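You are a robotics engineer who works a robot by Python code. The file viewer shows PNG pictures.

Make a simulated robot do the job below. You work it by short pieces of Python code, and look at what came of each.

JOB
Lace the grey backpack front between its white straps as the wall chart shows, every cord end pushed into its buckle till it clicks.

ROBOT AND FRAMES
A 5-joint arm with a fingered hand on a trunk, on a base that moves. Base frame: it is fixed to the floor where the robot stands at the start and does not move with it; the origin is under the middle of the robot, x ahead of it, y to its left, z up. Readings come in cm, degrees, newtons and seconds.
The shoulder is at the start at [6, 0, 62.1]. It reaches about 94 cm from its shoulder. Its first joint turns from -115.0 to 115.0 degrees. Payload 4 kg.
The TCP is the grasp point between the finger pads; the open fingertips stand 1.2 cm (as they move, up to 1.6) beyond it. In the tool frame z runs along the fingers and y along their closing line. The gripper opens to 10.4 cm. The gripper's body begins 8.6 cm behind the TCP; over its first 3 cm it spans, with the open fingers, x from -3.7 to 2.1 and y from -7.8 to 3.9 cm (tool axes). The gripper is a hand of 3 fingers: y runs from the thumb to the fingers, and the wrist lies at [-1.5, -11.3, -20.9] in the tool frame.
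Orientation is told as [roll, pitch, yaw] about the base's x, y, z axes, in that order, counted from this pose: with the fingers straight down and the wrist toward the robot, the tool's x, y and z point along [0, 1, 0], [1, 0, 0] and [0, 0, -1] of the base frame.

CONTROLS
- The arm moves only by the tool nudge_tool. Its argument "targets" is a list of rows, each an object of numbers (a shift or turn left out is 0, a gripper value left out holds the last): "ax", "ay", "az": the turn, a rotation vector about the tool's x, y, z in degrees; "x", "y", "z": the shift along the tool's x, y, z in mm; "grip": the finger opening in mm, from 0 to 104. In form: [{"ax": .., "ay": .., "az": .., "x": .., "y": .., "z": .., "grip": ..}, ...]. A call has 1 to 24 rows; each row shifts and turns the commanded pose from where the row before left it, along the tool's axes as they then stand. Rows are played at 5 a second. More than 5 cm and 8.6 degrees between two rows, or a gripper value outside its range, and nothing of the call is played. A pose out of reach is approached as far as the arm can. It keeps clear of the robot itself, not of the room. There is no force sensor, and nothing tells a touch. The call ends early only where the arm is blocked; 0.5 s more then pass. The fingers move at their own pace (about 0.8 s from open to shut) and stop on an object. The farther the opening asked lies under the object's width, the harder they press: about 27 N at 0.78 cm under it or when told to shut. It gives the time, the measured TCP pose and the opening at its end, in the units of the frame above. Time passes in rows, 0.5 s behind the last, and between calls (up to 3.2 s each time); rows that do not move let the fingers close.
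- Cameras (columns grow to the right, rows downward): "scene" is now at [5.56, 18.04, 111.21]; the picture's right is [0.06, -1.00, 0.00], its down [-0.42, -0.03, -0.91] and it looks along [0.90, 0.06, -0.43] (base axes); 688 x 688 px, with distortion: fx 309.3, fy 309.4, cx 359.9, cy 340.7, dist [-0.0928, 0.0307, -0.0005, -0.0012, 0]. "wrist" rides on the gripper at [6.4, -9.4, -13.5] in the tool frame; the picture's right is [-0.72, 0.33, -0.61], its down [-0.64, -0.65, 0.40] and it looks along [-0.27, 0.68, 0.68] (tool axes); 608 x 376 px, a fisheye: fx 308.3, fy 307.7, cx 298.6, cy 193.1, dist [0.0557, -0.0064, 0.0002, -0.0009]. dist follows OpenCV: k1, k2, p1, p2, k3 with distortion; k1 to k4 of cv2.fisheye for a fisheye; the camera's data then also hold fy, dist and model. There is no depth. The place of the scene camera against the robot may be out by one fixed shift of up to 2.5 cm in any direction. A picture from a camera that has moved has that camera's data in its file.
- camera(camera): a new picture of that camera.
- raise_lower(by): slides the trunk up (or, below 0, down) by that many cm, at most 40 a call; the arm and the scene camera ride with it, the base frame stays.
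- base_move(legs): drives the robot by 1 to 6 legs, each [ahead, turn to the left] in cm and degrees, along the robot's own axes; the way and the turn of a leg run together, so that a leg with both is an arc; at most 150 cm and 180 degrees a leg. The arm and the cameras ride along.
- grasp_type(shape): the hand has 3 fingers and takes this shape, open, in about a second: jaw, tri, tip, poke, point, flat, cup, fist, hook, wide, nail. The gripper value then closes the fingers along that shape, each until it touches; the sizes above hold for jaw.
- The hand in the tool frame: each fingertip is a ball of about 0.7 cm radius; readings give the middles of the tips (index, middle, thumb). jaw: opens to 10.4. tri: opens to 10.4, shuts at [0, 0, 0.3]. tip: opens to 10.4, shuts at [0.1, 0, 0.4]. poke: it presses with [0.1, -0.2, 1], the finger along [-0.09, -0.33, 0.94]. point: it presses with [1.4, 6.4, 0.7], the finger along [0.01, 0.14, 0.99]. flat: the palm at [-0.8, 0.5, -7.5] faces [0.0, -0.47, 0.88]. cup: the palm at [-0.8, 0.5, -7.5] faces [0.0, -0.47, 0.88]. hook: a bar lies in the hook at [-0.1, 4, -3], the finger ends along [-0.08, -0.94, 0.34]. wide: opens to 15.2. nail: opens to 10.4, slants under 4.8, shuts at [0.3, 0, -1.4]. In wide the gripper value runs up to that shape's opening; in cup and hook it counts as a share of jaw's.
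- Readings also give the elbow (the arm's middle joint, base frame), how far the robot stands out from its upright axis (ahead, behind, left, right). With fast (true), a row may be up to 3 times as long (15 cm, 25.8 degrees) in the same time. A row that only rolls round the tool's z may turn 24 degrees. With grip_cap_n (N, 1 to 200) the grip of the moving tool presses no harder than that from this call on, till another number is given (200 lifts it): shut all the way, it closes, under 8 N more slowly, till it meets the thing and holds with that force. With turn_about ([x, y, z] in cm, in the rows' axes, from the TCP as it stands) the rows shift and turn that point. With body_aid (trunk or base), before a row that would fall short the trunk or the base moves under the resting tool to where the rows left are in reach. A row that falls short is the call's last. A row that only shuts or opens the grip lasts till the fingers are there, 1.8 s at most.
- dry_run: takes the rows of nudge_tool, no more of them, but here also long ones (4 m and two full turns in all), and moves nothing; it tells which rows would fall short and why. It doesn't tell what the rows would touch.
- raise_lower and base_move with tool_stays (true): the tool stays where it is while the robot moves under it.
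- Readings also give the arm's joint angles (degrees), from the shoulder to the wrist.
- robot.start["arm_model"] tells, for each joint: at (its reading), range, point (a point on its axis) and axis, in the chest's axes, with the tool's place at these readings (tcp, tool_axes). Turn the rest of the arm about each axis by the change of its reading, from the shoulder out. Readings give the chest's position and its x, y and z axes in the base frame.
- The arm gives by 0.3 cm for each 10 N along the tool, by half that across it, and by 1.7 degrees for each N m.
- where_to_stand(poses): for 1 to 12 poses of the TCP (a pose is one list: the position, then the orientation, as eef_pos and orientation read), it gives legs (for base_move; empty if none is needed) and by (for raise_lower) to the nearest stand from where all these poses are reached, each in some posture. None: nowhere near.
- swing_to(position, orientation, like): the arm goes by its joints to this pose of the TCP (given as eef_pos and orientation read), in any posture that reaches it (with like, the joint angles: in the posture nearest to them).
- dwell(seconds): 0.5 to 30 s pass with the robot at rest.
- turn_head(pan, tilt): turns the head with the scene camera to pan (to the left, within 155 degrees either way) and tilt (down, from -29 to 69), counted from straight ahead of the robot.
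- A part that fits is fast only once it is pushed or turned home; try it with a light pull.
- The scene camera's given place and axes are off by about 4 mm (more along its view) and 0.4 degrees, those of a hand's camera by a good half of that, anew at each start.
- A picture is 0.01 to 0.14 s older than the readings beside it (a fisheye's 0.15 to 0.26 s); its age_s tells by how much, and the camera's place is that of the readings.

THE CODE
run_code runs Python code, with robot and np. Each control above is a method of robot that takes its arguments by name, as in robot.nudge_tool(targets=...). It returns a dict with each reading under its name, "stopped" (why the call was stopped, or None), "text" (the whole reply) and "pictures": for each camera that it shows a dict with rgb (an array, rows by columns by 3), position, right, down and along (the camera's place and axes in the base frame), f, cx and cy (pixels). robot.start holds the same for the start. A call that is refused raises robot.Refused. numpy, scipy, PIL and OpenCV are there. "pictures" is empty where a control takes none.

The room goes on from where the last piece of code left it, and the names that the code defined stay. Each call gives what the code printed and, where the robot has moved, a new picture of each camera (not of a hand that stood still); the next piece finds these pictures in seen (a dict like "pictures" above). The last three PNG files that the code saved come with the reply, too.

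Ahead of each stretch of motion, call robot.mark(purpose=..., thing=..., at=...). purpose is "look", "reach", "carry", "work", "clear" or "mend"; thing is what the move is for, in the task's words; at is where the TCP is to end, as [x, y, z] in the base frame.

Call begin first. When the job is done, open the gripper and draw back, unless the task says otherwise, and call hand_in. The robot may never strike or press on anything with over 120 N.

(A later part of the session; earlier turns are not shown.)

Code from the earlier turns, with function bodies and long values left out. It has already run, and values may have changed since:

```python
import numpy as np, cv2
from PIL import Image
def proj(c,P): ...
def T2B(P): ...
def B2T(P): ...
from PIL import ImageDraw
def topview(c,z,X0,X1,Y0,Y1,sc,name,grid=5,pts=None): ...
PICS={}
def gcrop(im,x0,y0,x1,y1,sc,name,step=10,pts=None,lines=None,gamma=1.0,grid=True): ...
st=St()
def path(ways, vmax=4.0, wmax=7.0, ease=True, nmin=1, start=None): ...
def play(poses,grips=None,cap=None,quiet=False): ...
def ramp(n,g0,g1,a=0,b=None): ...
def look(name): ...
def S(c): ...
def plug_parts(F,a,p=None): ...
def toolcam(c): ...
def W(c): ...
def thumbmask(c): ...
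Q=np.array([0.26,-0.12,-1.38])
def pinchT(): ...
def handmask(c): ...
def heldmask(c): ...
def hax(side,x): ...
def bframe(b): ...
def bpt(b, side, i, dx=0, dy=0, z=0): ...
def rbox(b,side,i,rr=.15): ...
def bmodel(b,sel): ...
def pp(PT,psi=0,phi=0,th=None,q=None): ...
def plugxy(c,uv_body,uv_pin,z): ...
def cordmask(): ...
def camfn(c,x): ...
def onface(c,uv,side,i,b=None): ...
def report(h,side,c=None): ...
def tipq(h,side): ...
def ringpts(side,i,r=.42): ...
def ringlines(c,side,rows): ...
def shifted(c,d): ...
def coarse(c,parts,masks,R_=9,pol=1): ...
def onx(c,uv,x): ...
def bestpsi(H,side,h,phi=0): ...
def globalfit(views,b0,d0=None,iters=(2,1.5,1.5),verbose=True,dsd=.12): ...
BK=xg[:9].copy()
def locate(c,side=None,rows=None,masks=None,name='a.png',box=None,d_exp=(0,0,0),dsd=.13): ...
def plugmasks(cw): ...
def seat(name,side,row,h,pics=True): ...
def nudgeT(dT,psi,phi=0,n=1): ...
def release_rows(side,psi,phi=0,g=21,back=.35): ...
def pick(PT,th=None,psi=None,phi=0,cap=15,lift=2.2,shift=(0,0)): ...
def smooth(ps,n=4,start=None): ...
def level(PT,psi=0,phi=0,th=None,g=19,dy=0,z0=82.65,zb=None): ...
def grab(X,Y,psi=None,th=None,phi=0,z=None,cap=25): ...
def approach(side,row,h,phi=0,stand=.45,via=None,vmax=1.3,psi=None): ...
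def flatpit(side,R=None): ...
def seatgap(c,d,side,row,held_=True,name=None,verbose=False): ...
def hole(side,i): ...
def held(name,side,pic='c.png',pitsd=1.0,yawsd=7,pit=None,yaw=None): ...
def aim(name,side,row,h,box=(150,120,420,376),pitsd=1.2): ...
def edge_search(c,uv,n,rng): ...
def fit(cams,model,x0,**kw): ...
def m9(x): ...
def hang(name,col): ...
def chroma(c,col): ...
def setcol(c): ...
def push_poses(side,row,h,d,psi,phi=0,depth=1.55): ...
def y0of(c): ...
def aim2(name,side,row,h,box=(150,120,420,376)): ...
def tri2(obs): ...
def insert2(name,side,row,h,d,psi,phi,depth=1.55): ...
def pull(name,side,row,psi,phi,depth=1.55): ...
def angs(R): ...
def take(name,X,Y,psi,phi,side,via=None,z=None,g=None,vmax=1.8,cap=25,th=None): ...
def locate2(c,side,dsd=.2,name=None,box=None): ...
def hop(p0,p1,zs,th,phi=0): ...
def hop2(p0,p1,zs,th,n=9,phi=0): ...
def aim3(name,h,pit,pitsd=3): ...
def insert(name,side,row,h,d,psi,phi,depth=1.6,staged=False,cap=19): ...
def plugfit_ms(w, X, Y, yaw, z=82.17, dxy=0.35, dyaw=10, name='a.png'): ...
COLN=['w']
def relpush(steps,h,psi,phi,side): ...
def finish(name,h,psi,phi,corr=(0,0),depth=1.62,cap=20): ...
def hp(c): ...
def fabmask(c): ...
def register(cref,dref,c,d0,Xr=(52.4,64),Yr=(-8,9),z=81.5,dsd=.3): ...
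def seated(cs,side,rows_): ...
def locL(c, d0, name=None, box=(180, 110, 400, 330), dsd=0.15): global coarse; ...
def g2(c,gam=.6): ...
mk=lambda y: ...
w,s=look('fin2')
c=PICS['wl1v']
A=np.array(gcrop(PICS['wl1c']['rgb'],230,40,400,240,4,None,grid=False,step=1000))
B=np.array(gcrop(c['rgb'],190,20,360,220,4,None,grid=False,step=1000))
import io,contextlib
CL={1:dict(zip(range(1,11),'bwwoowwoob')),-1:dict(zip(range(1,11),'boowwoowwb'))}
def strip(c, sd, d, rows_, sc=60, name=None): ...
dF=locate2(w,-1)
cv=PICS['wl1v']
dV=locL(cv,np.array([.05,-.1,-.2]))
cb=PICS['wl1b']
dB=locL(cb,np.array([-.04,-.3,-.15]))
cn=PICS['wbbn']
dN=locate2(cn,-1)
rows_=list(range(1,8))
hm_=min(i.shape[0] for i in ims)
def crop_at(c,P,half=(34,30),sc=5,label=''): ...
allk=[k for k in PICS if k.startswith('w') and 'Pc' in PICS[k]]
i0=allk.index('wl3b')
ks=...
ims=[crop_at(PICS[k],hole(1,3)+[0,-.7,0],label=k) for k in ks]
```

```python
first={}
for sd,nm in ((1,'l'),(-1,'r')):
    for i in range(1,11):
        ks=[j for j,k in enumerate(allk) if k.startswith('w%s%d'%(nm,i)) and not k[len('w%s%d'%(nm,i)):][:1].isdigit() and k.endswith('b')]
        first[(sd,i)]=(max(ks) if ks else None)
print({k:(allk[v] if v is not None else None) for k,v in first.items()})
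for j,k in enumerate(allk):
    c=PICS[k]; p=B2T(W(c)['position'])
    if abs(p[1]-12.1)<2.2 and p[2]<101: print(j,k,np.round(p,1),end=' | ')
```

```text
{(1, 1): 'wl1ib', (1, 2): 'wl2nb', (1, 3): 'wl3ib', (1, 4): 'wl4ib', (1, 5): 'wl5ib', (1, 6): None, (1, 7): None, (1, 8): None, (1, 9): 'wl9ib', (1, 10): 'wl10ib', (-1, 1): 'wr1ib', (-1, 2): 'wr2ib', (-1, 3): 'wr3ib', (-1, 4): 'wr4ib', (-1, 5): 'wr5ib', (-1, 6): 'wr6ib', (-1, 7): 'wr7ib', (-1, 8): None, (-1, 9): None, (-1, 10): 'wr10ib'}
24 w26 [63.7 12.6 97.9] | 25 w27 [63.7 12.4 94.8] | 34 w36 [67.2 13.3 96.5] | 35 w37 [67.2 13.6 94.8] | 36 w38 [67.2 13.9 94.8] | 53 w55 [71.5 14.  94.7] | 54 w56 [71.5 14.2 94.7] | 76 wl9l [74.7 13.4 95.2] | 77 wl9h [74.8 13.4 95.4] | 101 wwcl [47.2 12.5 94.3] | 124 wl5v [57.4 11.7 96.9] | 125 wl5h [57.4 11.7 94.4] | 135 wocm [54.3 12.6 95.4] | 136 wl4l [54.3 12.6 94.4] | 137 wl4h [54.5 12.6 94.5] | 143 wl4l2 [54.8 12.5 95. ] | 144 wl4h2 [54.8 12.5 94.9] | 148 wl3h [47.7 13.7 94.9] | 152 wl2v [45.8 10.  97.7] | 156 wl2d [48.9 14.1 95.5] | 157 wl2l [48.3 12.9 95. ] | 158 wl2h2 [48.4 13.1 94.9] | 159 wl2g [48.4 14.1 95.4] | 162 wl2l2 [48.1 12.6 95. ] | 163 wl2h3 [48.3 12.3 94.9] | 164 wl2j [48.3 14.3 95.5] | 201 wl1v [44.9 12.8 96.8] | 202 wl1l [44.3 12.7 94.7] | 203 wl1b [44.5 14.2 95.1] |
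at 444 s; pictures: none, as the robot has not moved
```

```python
def strip2(k,sd,rows_,sc=50):
    c=PICS[k]; e=B2T(c['Pm']-c['Pc'])
    with contextlib.redirect_stdout(io.StringIO()):
        try: d=locL(c,np.array([e[0]*.5,e[1]*.9,-.1])) if sd>0 else locate2(c,-1)
        except Exception: d=np.zeros(3)
    Y0,Y1=(8.3,13.3) if sd>0 else (-11.2,-6.2); X0,X1=hole(sd,rows_[0])[0]-1.6,hole(sd,rows_[-1])[0]+1.6
    I=topview(g2(shifted(W(c),d),.8),83.06,X0,X1,Y0,Y1,sc,None,grid=0); D=ImageDraw.Draw(I,'RGBA'); D.text((3,3),k,fill=(255,255,0))
    for i in rows_:
        Hh=hole(sd,i); u,v=(Y1-Hh[1])*sc,(X1-Hh[0])*sc; u2=u+sd*2.97*sc
        for uu in (u,u2): D.line([(uu,v-sc*1.4),(uu,v-sc*.9)],fill=(0,255,0,255),width=1); D.line([(uu,v+sc*1.4),(uu,v+sc*.9)],fill=(0,255,0,255),width=1)
        D.text((I.width-14,v),str(i),fill=(255,0,0))
    return np.array(I)
def row_(ims):
    hm_=min(i.shape[0] for i in ims); return np.hstack([i[:hm_] for i in ims])
Image.fromarray(row_([strip2(k,1,list(range(5,11))) for k in ('wl9l','wl5v','wl5h','wl4l','wl4l2','wl3h')])).save('a.png')
Image.fromarray(row_([strip2(k,1,list(range(2,8))) for k in ('wl3h','wl2v','wl2l','wl2l2','wl1v','wl1l')])).save('b.png')
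```

```text
at 444 s; pictures: a.png, b.png
```

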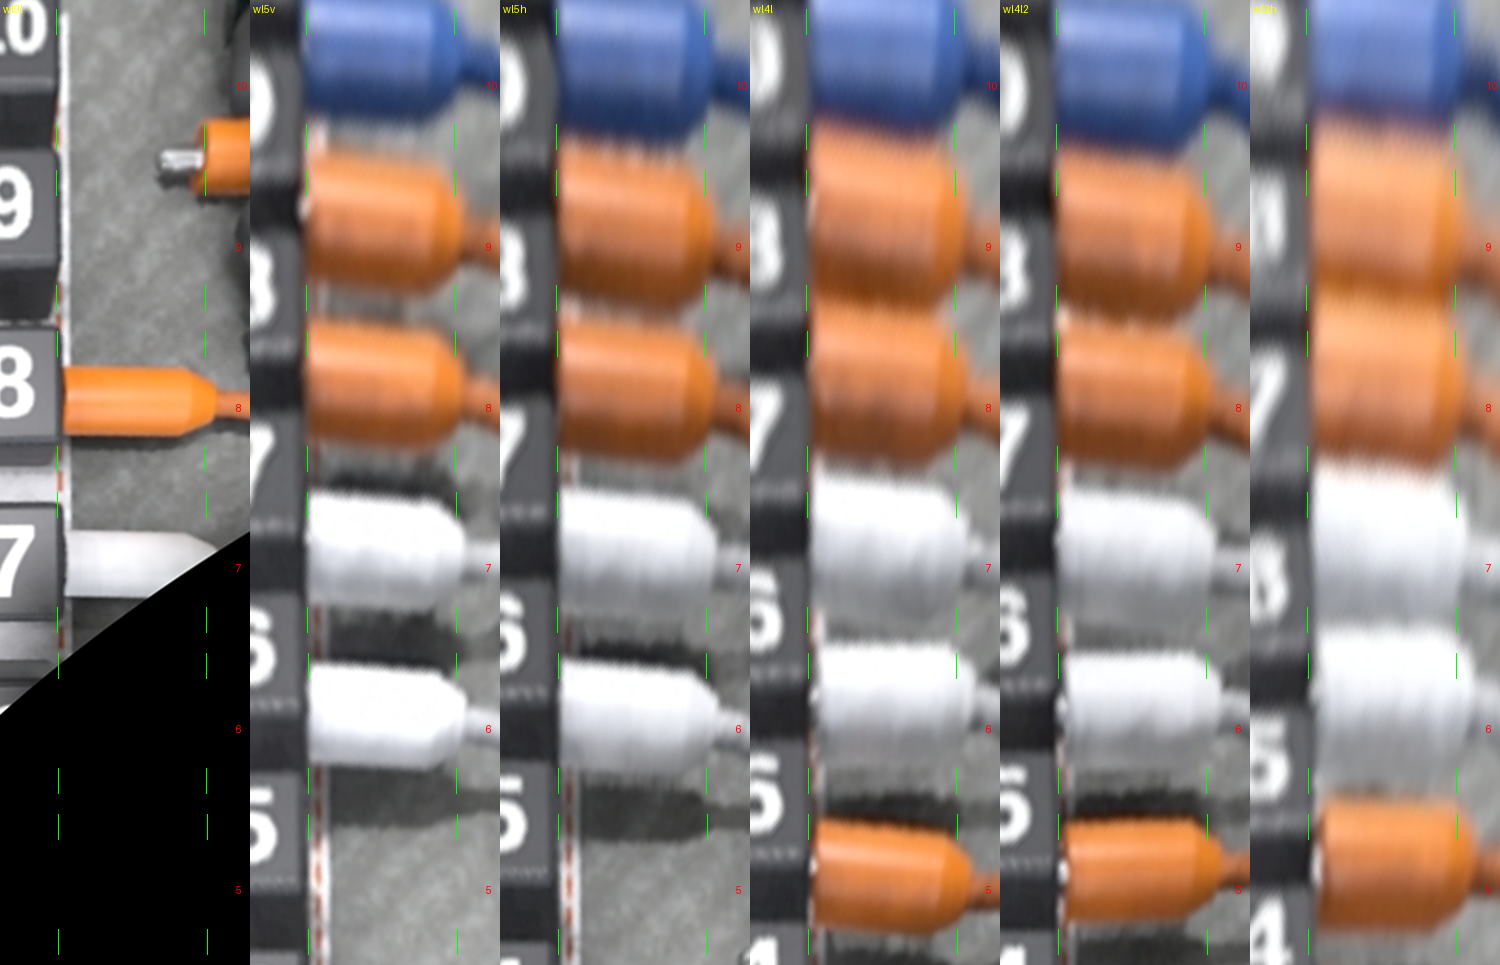

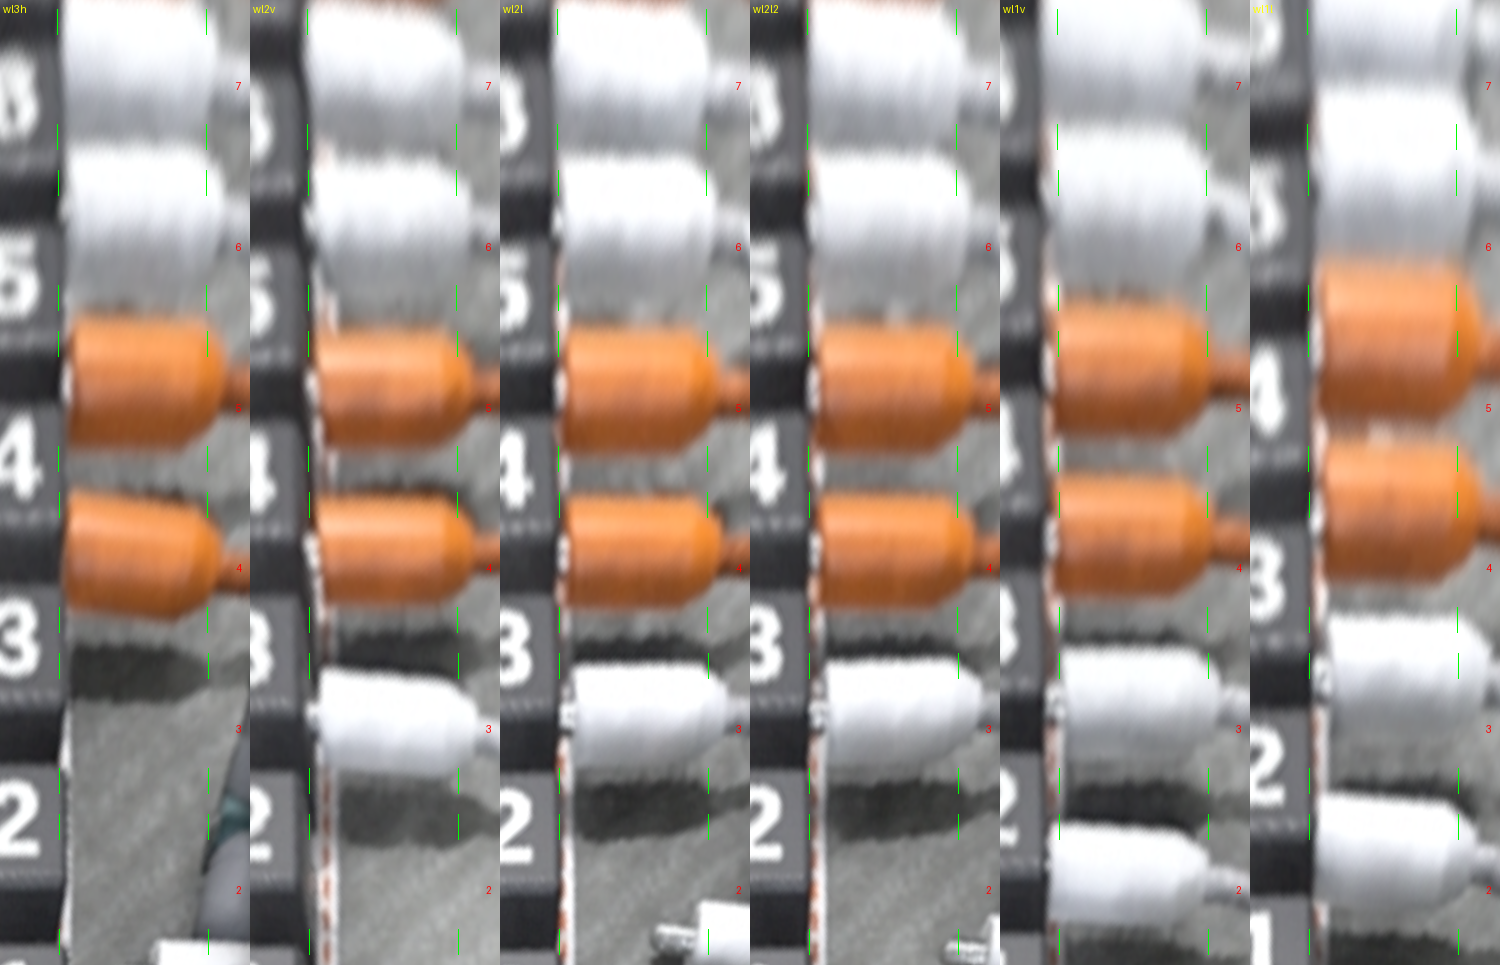

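```python
for j,k in enumerate(allk):
    c=PICS[k]; p=B2T(W(c)['position'])
    if p[1]<1 and p[2]<110 and j>60: print(j,k,np.round(p,1),end=' | ')
print()
for k in allk:
    if k.endswith(('ia','na')): c=PICS[k]; print(k,np.round(B2T(c['Pm']-c['Pc']),2),end=' | ')
gcrop(w['rgb'],185,30,260,130,11,'a.png',grid=False,step=1000,gamma=.8)
gcrop(w['rgb'],175,130,250,245,10,'b.png',grid=False,step=1000,gamma=.8)
Image.fromarray(row_([strip2(k,-1,list(range(1,11)),36) for k in ('wfin','wbbn','wbbm','wc0','wr2p','wr1z','wr2z')])).save('c.png')
```

```text
65 wr7a [64.9 -0.3 93.8] | 69 wr7ia [64.6 -0.6 93.5] | 70 wr7ib [64.6  0.3 93.6] | 73 wr6ia [62.  -0.5 93.7] | 74 wr6ib [62.   0.4 93.8] | 94 wr10b [77.8  0.4 96.9] | 95 wr10ia [77.7 -1.5 96.6] | 96 wr10ib [77.7 -0.6 96.7] | 104 wr5b [58.4  1.  94. ] | 105 wr5ia [58.6 -0.8 93.9] | 106 wr5ib [58.6  0.1 94. ] | 112 wr4im [55.1  0.1 93.5] | 113 wr4ia [55.  -0.7 93.5] | 114 wr4ib [55.   0.3 93.7] | 122 wr3ia [51.8 -0.6 93.7] | 123 wr3ib [51.8  0.3 93.8] | 178 wr2c [48.7  0.8 93.7] | 179 wr2im [48.8 -0.  93.6] | 180 wr2ia [48.8 -0.7 93.5] | 181 wr2ib [48.8  0.2 93.6] | 182 wr2z [48.8  0.4 96. ] | 194 wbbn [ 38.7   0.9 103.1] | 196 wr1c [45.6  1.  93.9] | 197 wr1im [45.7  0.3 93.7] | 198 wr1ia [45.7 -0.5 93.5] | 199 wr1ib [45.7  0.5 93.7] | 200 wr1z [45.7  0.7 95.8] | 208 wfin [ 43.   -1.7 108. ] | 209 wfin2 [ 43.   -1.7 108. ] | 
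wr7ia [-0.02  0.63  0.2 ] | wr6ia [-0.11  0.62  0.25] | wl9ia [ 0.07 -0.34  0.19] | wl10ia [ 0.09 -0.51 -0.05] | wr10ia [-0.04  0.3   0.2 ] | wr5ia [-0.2   0.62  0.13] | wr4ia [-0.08  0.61  0.11] | wr3ia [-0.02  0.67  0.13] | wl5ia [ 0.19 -0.5   0.26] | wl4ia [ 0.09 -0.52  0.05] | wl3ia [ 0.19 -0.5   0.3 ] | wl2ia [-0.   -0.44  0.17] | wl2na [ 0.06 -0.62  0.11] | wr2ia [-0.02  0.76  0.2 ] | wr1ia [-0.08  0.78  0.15] | wl1ia [-0.09 -0.74  0.2 ] |
at 444 s; pictures: a.png, b.png, c.png
```

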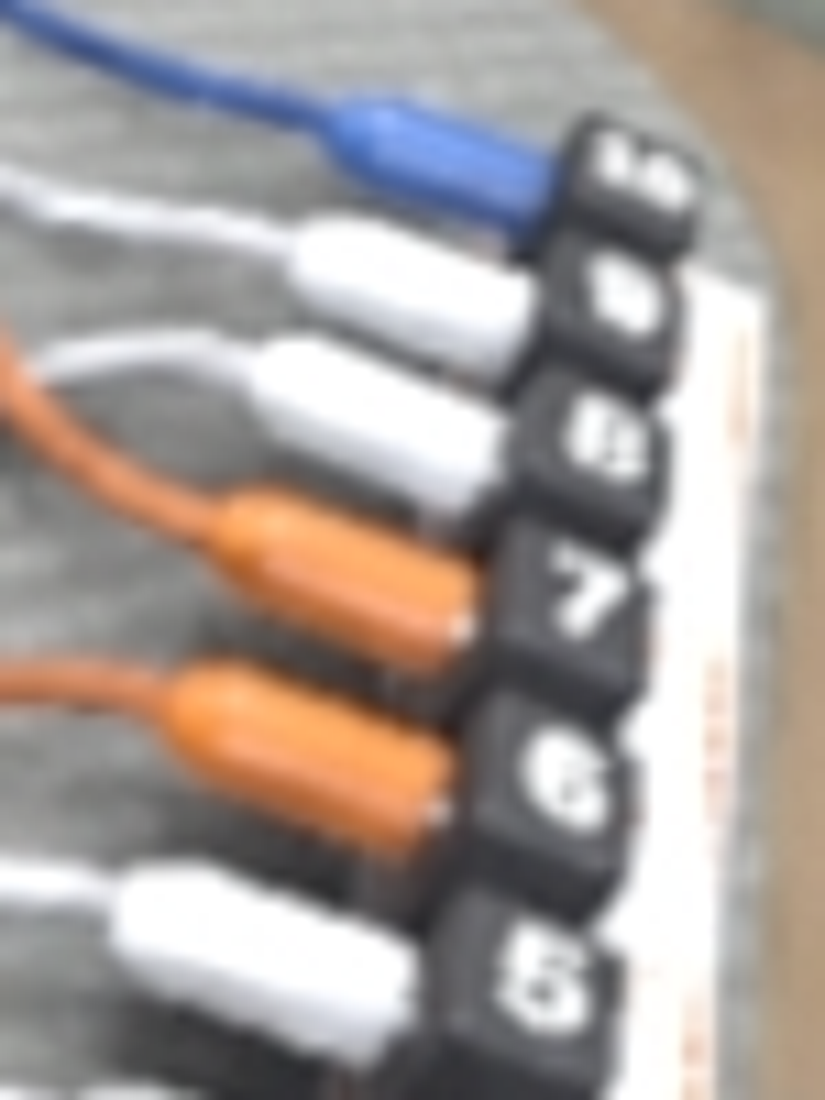

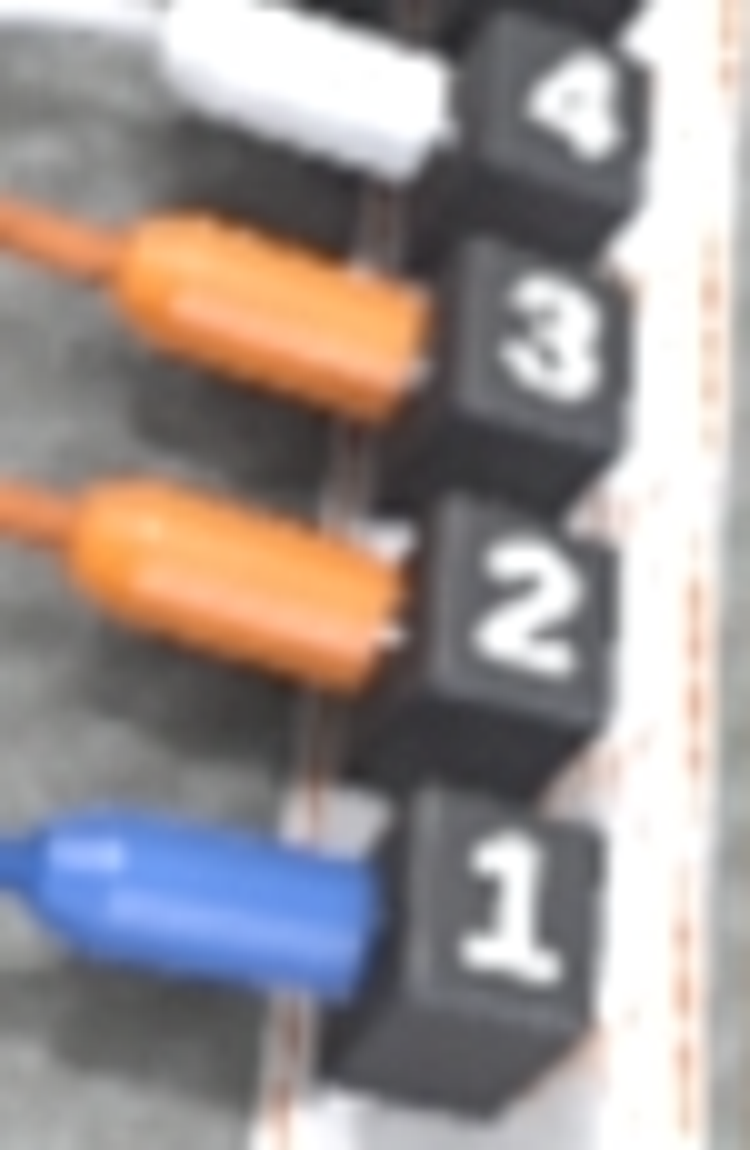

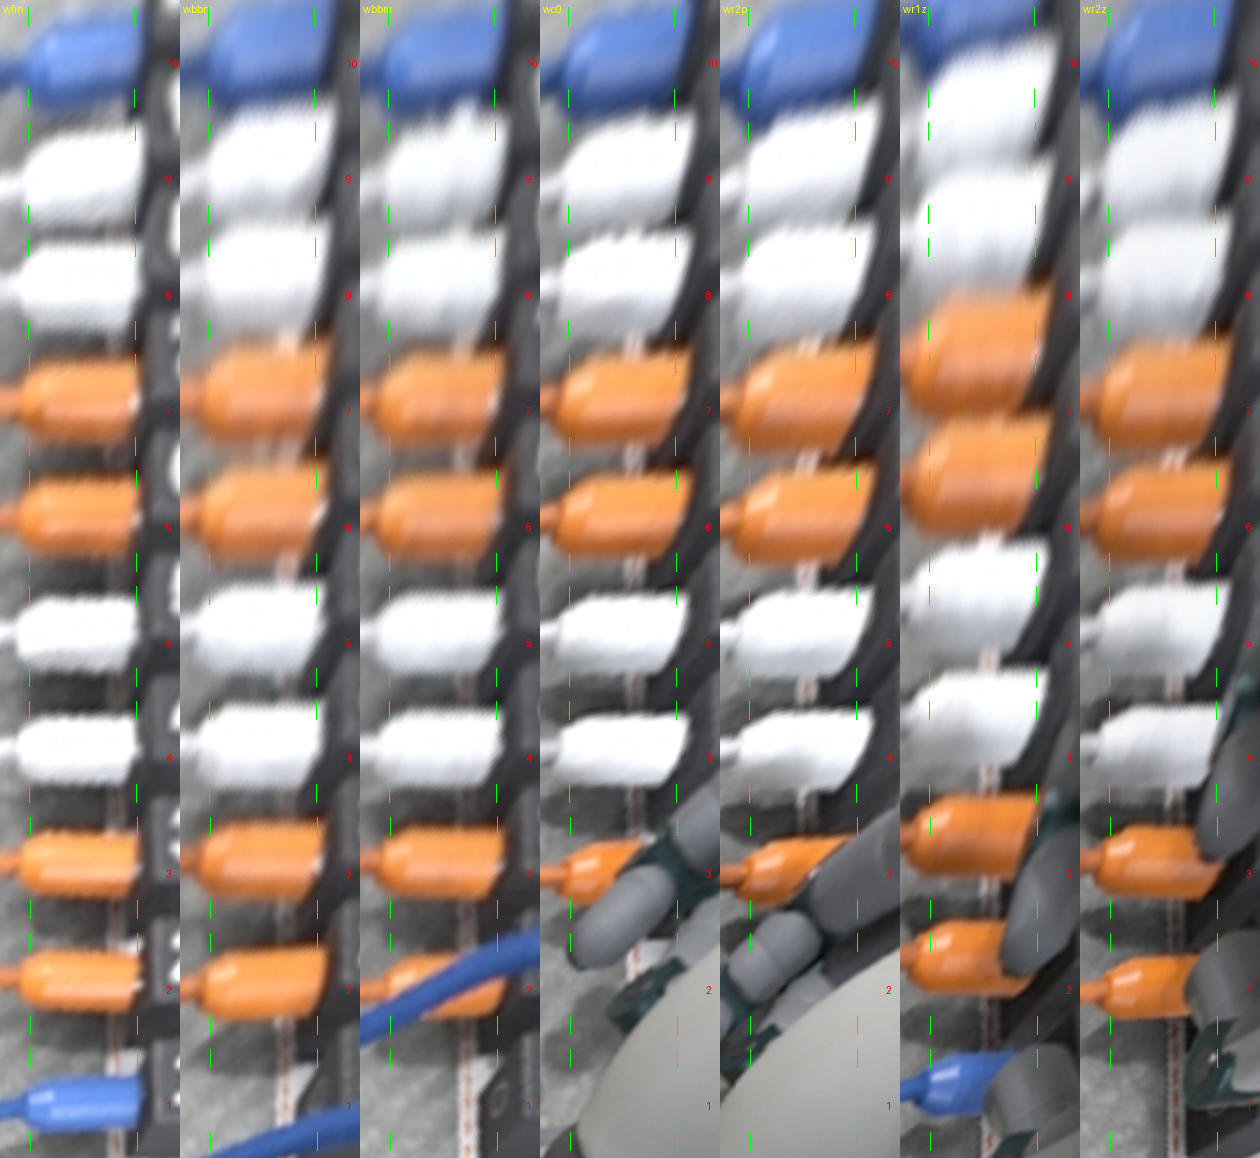

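```python
side,row=1,3; phi=-3.5; psi=-.5; setcol('w'); COLN[0]='w'
def behind(side,row,back,z,dx=0.0):
    H=hole(side,row); a=bframe(BK)@[0,side,0]; p=H-a*(2.97+back); p[0]+=dx; p[2]=z; return p
robot.mark(purpose='mend',thing='white plug standing 3 mm out of buckle L3',at=[float(v) for v in T2B(behind(1,3,1.2,83.05))])
ps=path([pp((56,0,91),th=4,phi=-2),pp(behind(1,3,1.25,86.0),psi=psi,phi=phi),pp(behind(1,3,1.25,84.7),psi=psi,phi=phi)],vmax=3.4)
print(len(ps)); play(ps,ramp(len(ps),70,11,a=0,b=len(ps)-3),cap=20)
w,s=look('p3v'); gcrop(w['rgb'],210,130,390,300,5,'a.png',grid=False,gamma=.7,pts=proj(toolcam(w),w['tips']))
Image.fromarray(strip2('wp3v',1,list(range(1,8)))).save('b.png'); print(angs(st.R))
```

```text
9
t 445.8 stop None cmdT [62.22  7.74 83.31] errT [ 0.03  0.11 -0.06] errR [ 0.11  0.1  -0.39] gap 1.21 tips [[0.29, 1.18, -1.4], [-0.92, -0.47, -4.74], [0.14, -1.4, -1.5]] chz 95.92
(np.float64(4.486495536739452), np.float64(3.500000000000035), np.float64(-0.22503090026199857))
at 446 s; pictures: scene, wrist, a.png, b.png
```

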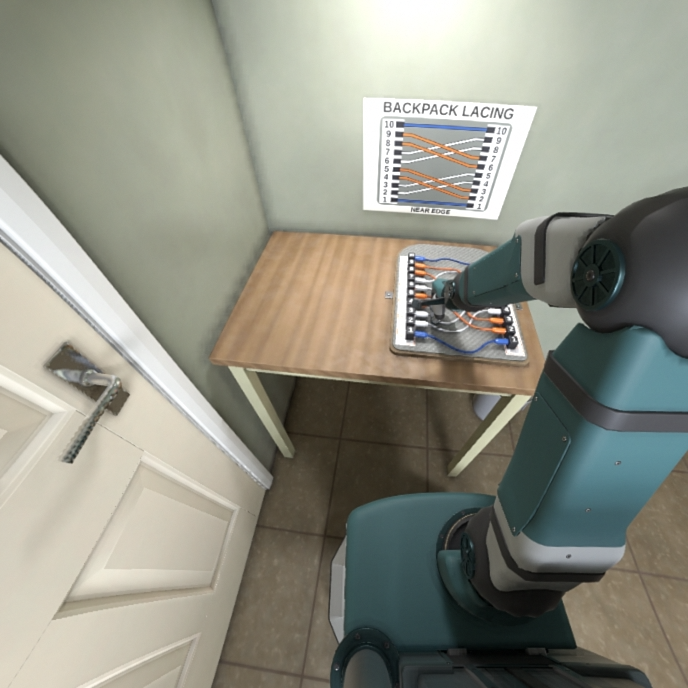

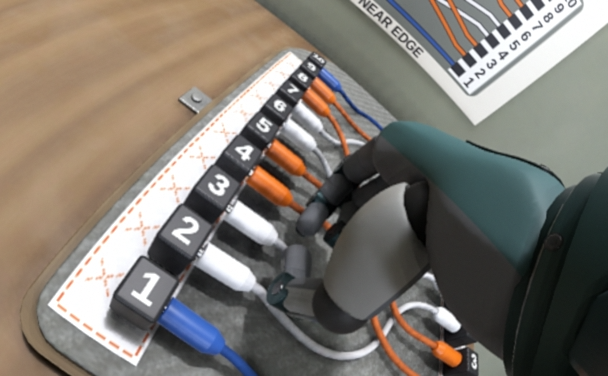

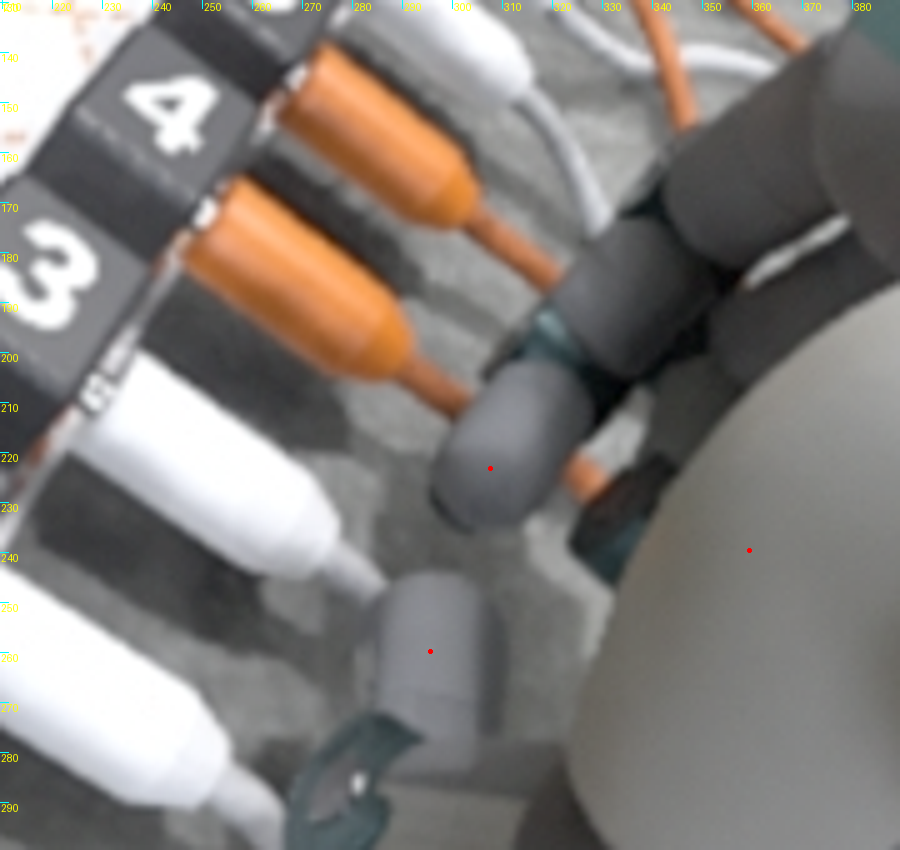

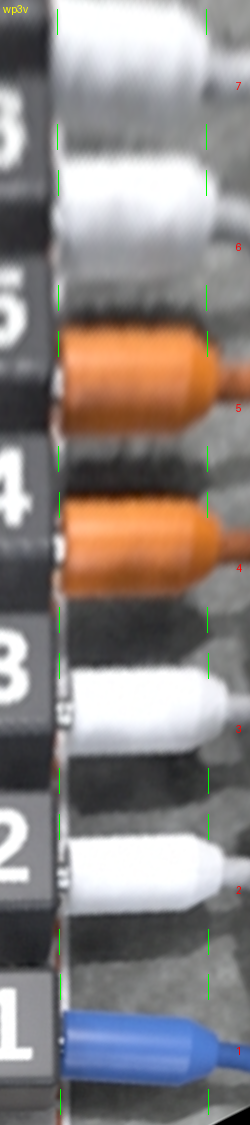

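```python
dx=.08
ps=[pp(behind(1,3,1.25,83.8,dx),psi=psi,phi=phi),pp(behind(1,3,1.15,83.1,dx),psi=psi,phi=phi),pp(behind(1,3,.75,83.05,dx),psi=psi,phi=phi)]
play(ps,[None,None,7.5],cap=20)
w,s=look('p3a'); gcrop(w['rgb'],210,130,390,300,5,'a.png',grid=False,gamma=.7,pts=proj(toolcam(w),w['tips']))
Image.fromarray(row_([strip2(k,1,list(range(1,8))) for k in ('wp3v','wp3a')])).save('b.png'); print(angs(st.R))
```

```text
t 446.9 stop None cmdT [62.3   8.25 81.66] errT [ 0.1  -0.19 -0.09] errR [-0.02  0.2  -0.3 ] gap 0.89 tips [[0.38, 0.94, -1.54], [-0.97, -0.42, -5.05], [0.23, -0.92, -1.68]] chz 95.91
(np.float64(4.9172490101216235), np.float64(3.4999999999999996), np.float64(-0.19850620270425168))
at 447 s; pictures: scene, wrist, a.png, b.png
```

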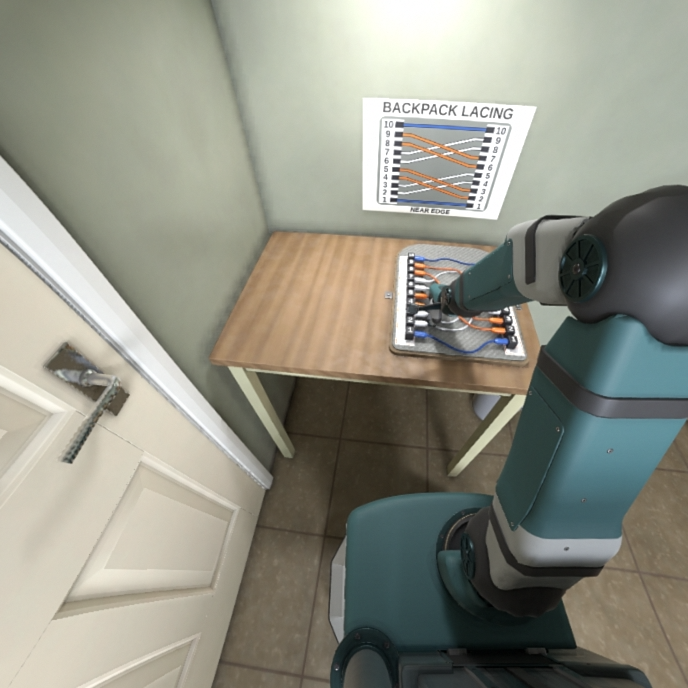

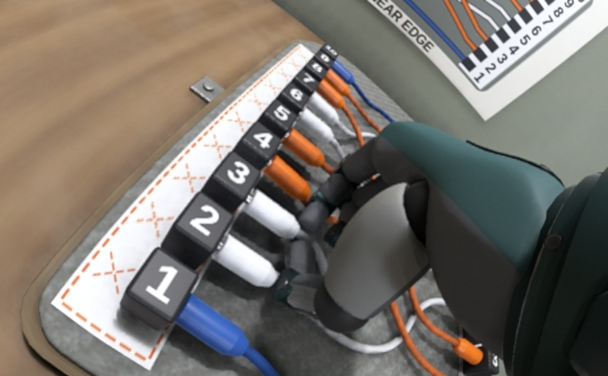

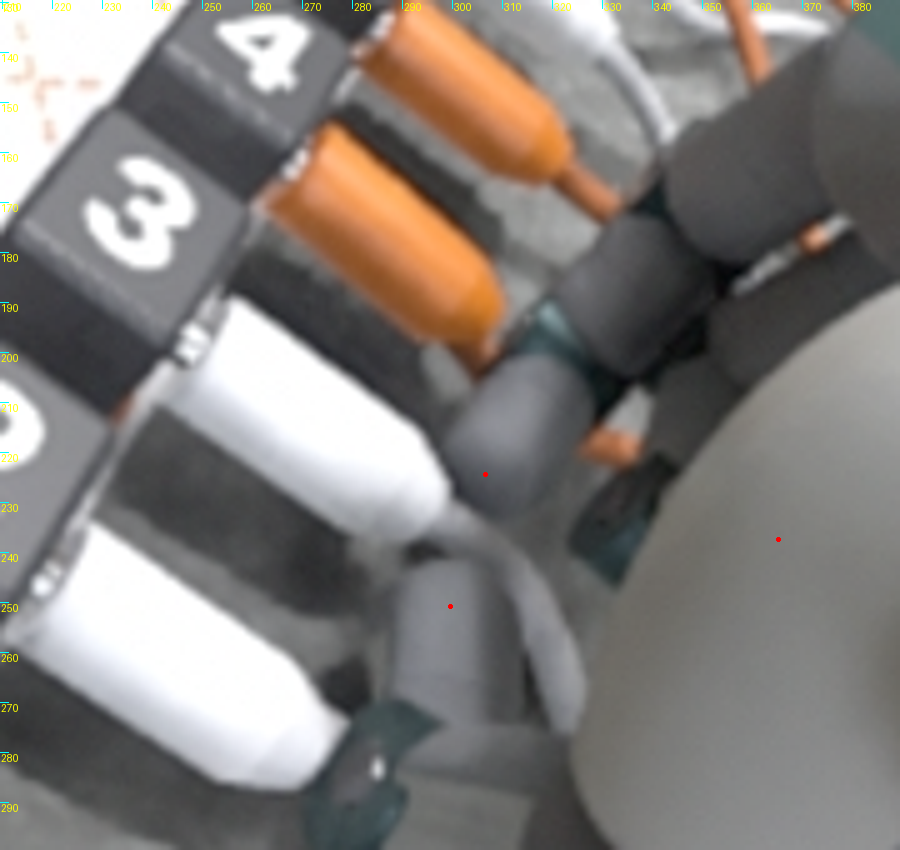

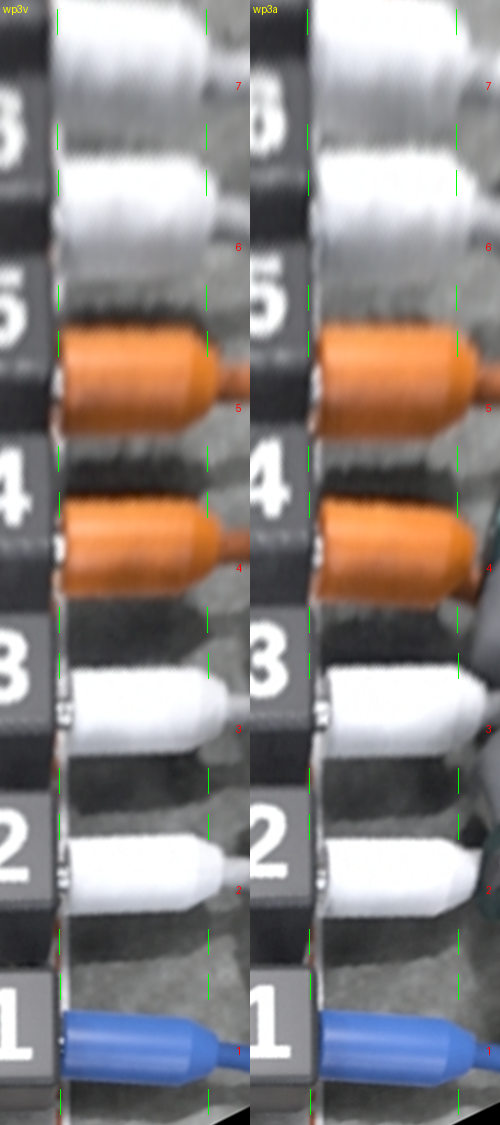

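```python
robot.mark(purpose='work',thing='white plug home into buckle L3',at=[float(v) for v in T2B(behind(1,3,-.5,83.15))])
ps=[pp(behind(1,3,b,z,dx),psi=psi,phi=-4) for b,z in ((.3,83.12),(-.1,83.15),(-.5,83.15))]
play(ps,cap=20)
w,s=look('p3b'); gcrop(w['rgb'],210,130,390,300,5,'a.png',grid=False,gamma=.7,pts=proj(toolcam(w),w['tips']))
Image.fromarray(row_([strip2(k,1,list(range(1,8))) for k in ('wp3v','wp3a','wp3b')])).save('b.png')
```

```text
t 448.1 stop None cmdT [62.31  9.53 81.76] errT [ 0.12 -0.18  0.39] errR [ 0.41 -0.2  -0.27] gap 1.01 tips [[0.34, 1.2, -1.42], [-0.85, -0.37, -4.69], [0.03, -1.29, -1.5]] chz 96.03
at 448 s; pictures: scene, wrist, a.png, b.png
```

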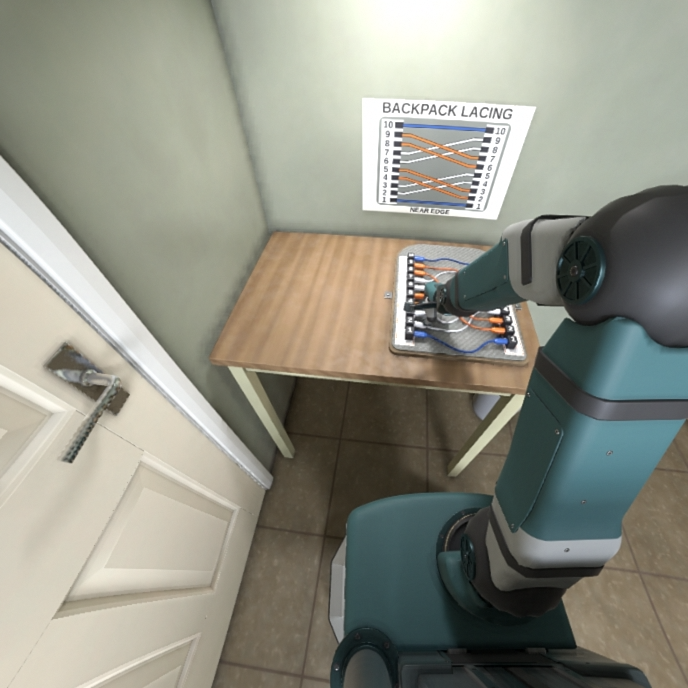

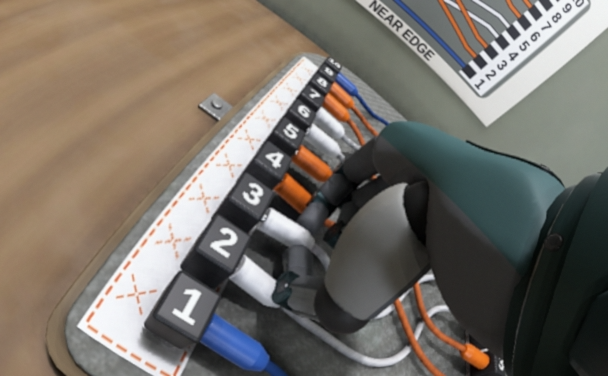

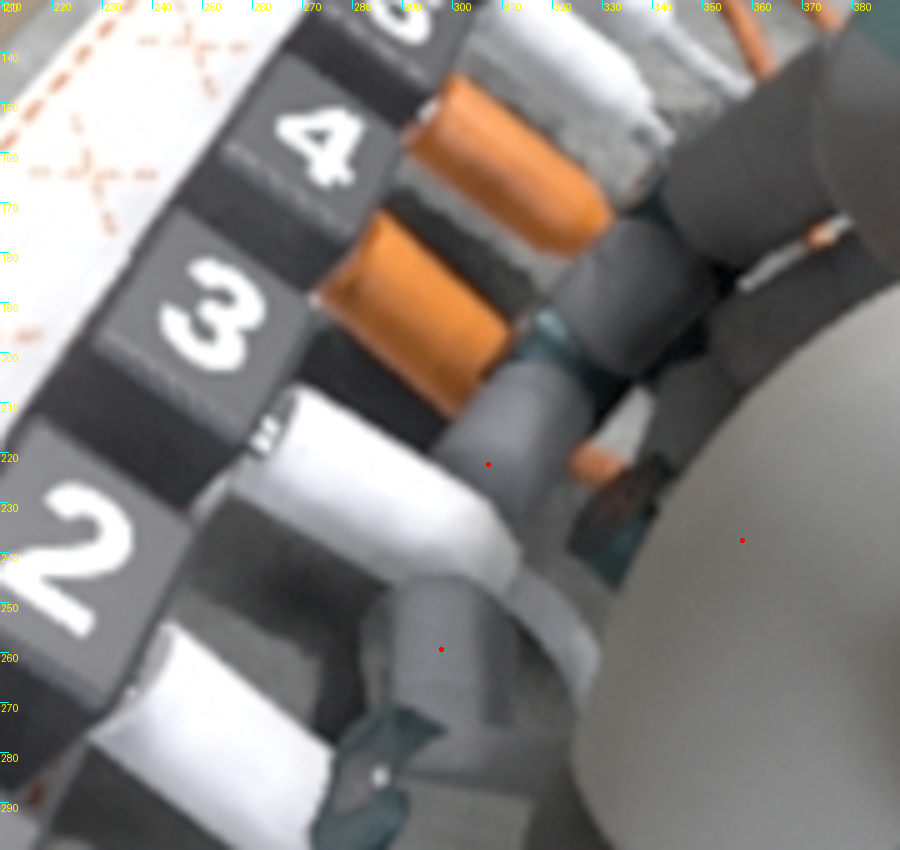

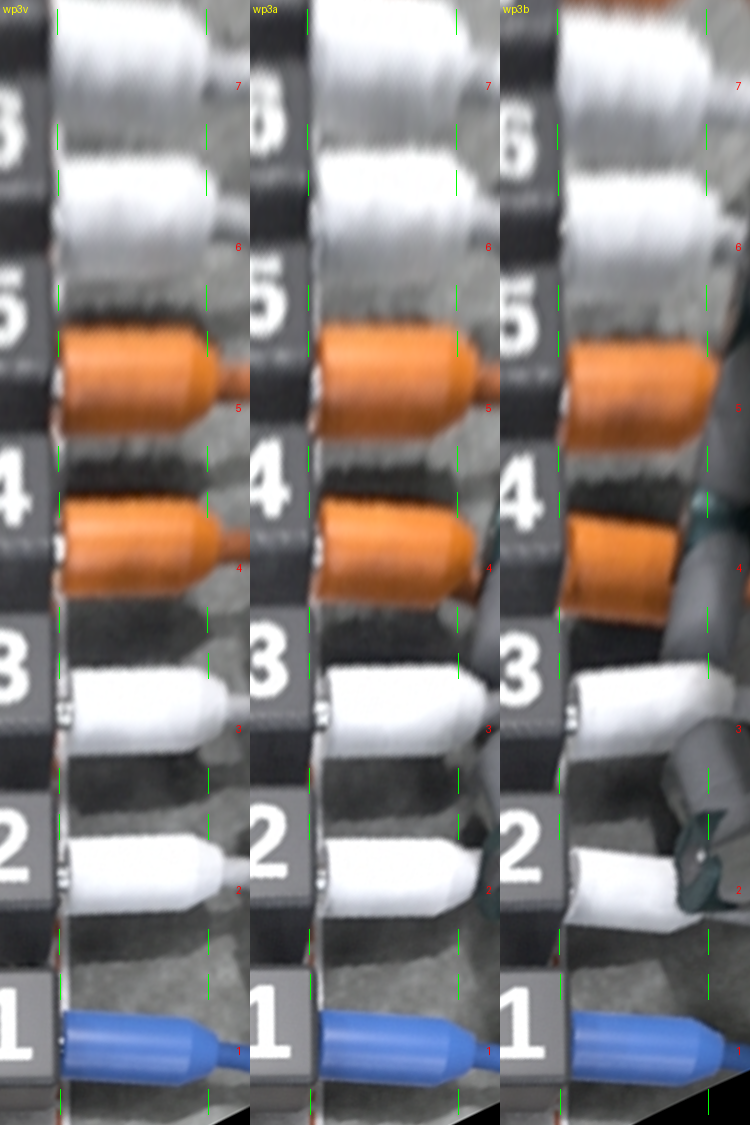

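```python
robot.mark(purpose='mend',thing='knuckles bearing on the plugs beside L3',at=[float(v) for v in T2B(behind(1,3,-.6,87.0))])
ps=[pp(behind(1,3,-.35,z,dx),psi=psi,phi=f) for z,f in ((83.6,-4),(84.5,-3.5),(86.4,-2.5),(88.0,-2))]
play(ps,[13,14,14,14],cap=20)
w,s=look('p3c'); Image.fromarray(row_([strip2(k,1,list(range(1,8))) for k in ('wp3v','wp3c')])).save('b.png')
r=robot.grasp_type(shape='tip'); st.last=r; print(r['text'][:700])
w,s=look('p3d')
```

```text
t 449.5 stop None cmdT [62.26  9.37 86.61] errT [ 0.21  0.01 -0.06] errR [-0.01 -0.1  -0.3 ] gap 1.37 tips [[0.25, 1.4, -1.4], [-0.85, -0.37, -4.69], [0.14, -1.57, -1.46]] chz 96.03
time_s: 450.4
eef_pos: [63.09, 2.06, 86.54]
orientation: [5.7, -2.1, -7.4]
finger_gap: 9.25
shape: tip
fingertips: [[0.04, 5.62, 0.39], [-0.85, -0.37, -4.69], [0.08, -5.87, 0.27]]
joint angles: [0.2, 11.3, 0.0, 122.3, 0.0, 6.9, 9.2]
elbow: [22.64, -0.22, 128.46]
trunk travel left (down, up): [-47.3, 51.7]
robot x, y, heading: [6.19, 0.03, -0.1]
stands out: [63.6, 28.6, 32.6, 32.6]
chest position: [6.09, 0.0, 96.04]
chest axes: [[1.0, 0.001, 0.0], [-0.001, 1.0, -0.0001], [0.0, 0.0001, 1.0]]
head pan, tilt: [0.0, 51.9]
at 450 s; pictures: scene, wrist, b.png
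```

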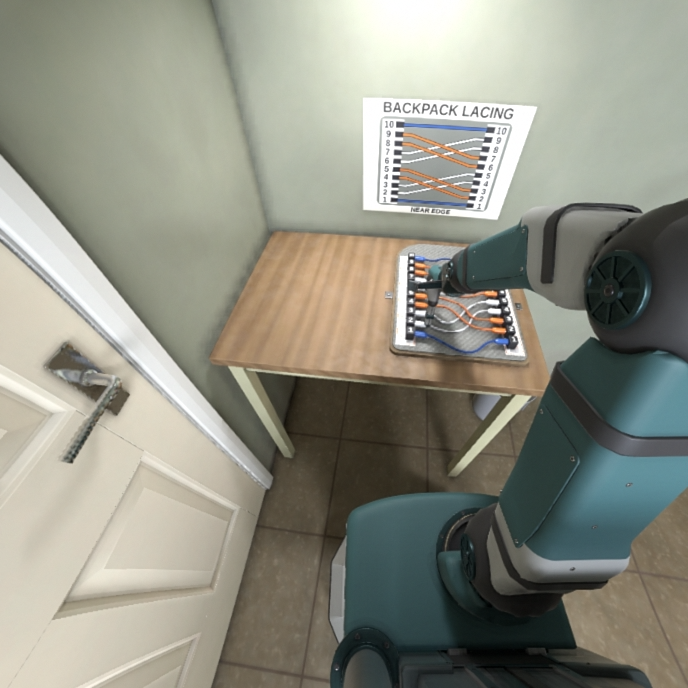

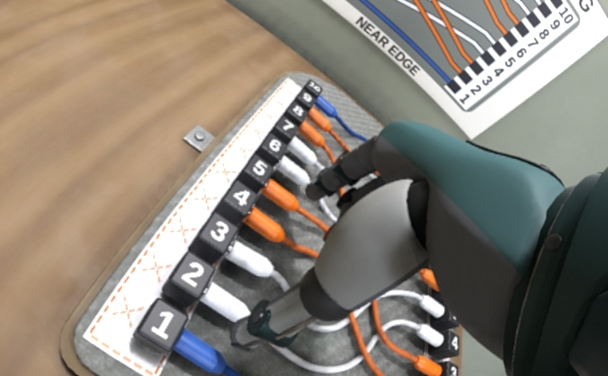

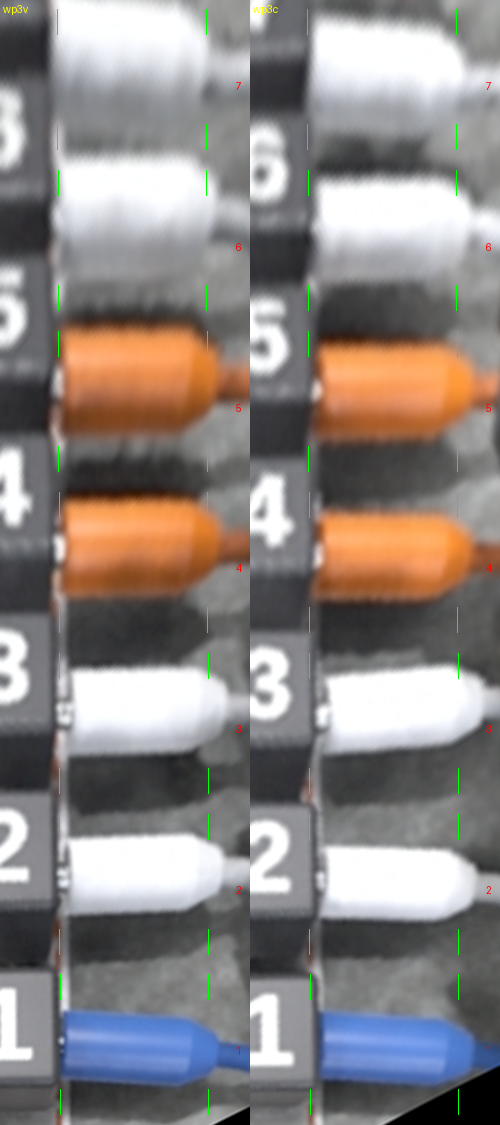

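```python
QN=Q.copy(); Q=np.array([.1,0,.35]); phi=-1; psi=-.5
def at(side,row,back,z,dx=0.0):
    H=hole(side,row); a=bframe(BK)@[0,side,0]; p=H-a*back; p[0]+=dx; p[2]=z; return p
robot.mark(purpose='reach',thing='white plug standing out of buckle L3',at=[float(v) for v in T2B(at(1,3,1.95,85.0))])
print(pinchT())
ps=[pp(at(1,3,b,z,.05),psi=psi,phi=phi) for b,z in ((2.35,86.2),(2.15,86.1),(2.0,85.9),(1.95,85.5),(1.95,85.0))]
play(ps,[60,35,18,18,18],cap=20)
w,s=look('p3e'); gcrop(w['rgb'],230,130,410,320,4.5,'a.png',grid=False,gamma=.7,pts=proj(toolcam(w),w['tips'])); print(angs(st.R))
gcrop(s['rgb'],395,275,475,345,11,'b.png',grid=False,gamma=.7)
```

```text
[62.28  9.5  86.27]
t 452.0 stop None cmdT [62.06 10.02 85.34] errT [ 0.23 -0.1  -0.18] errR [-0.14  0.   -0.  ] gap 2.12 tips [[0.04, 1.26, 0.22], [-0.85, -0.37, -4.69], [0.09, -2.04, 0.24]] chz 96.04
(np.float64(6.140562027128058), np.float64(1.0), np.float64(-0.3924037601361192))
at 452 s; pictures: scene, wrist, a.png, b.png
```

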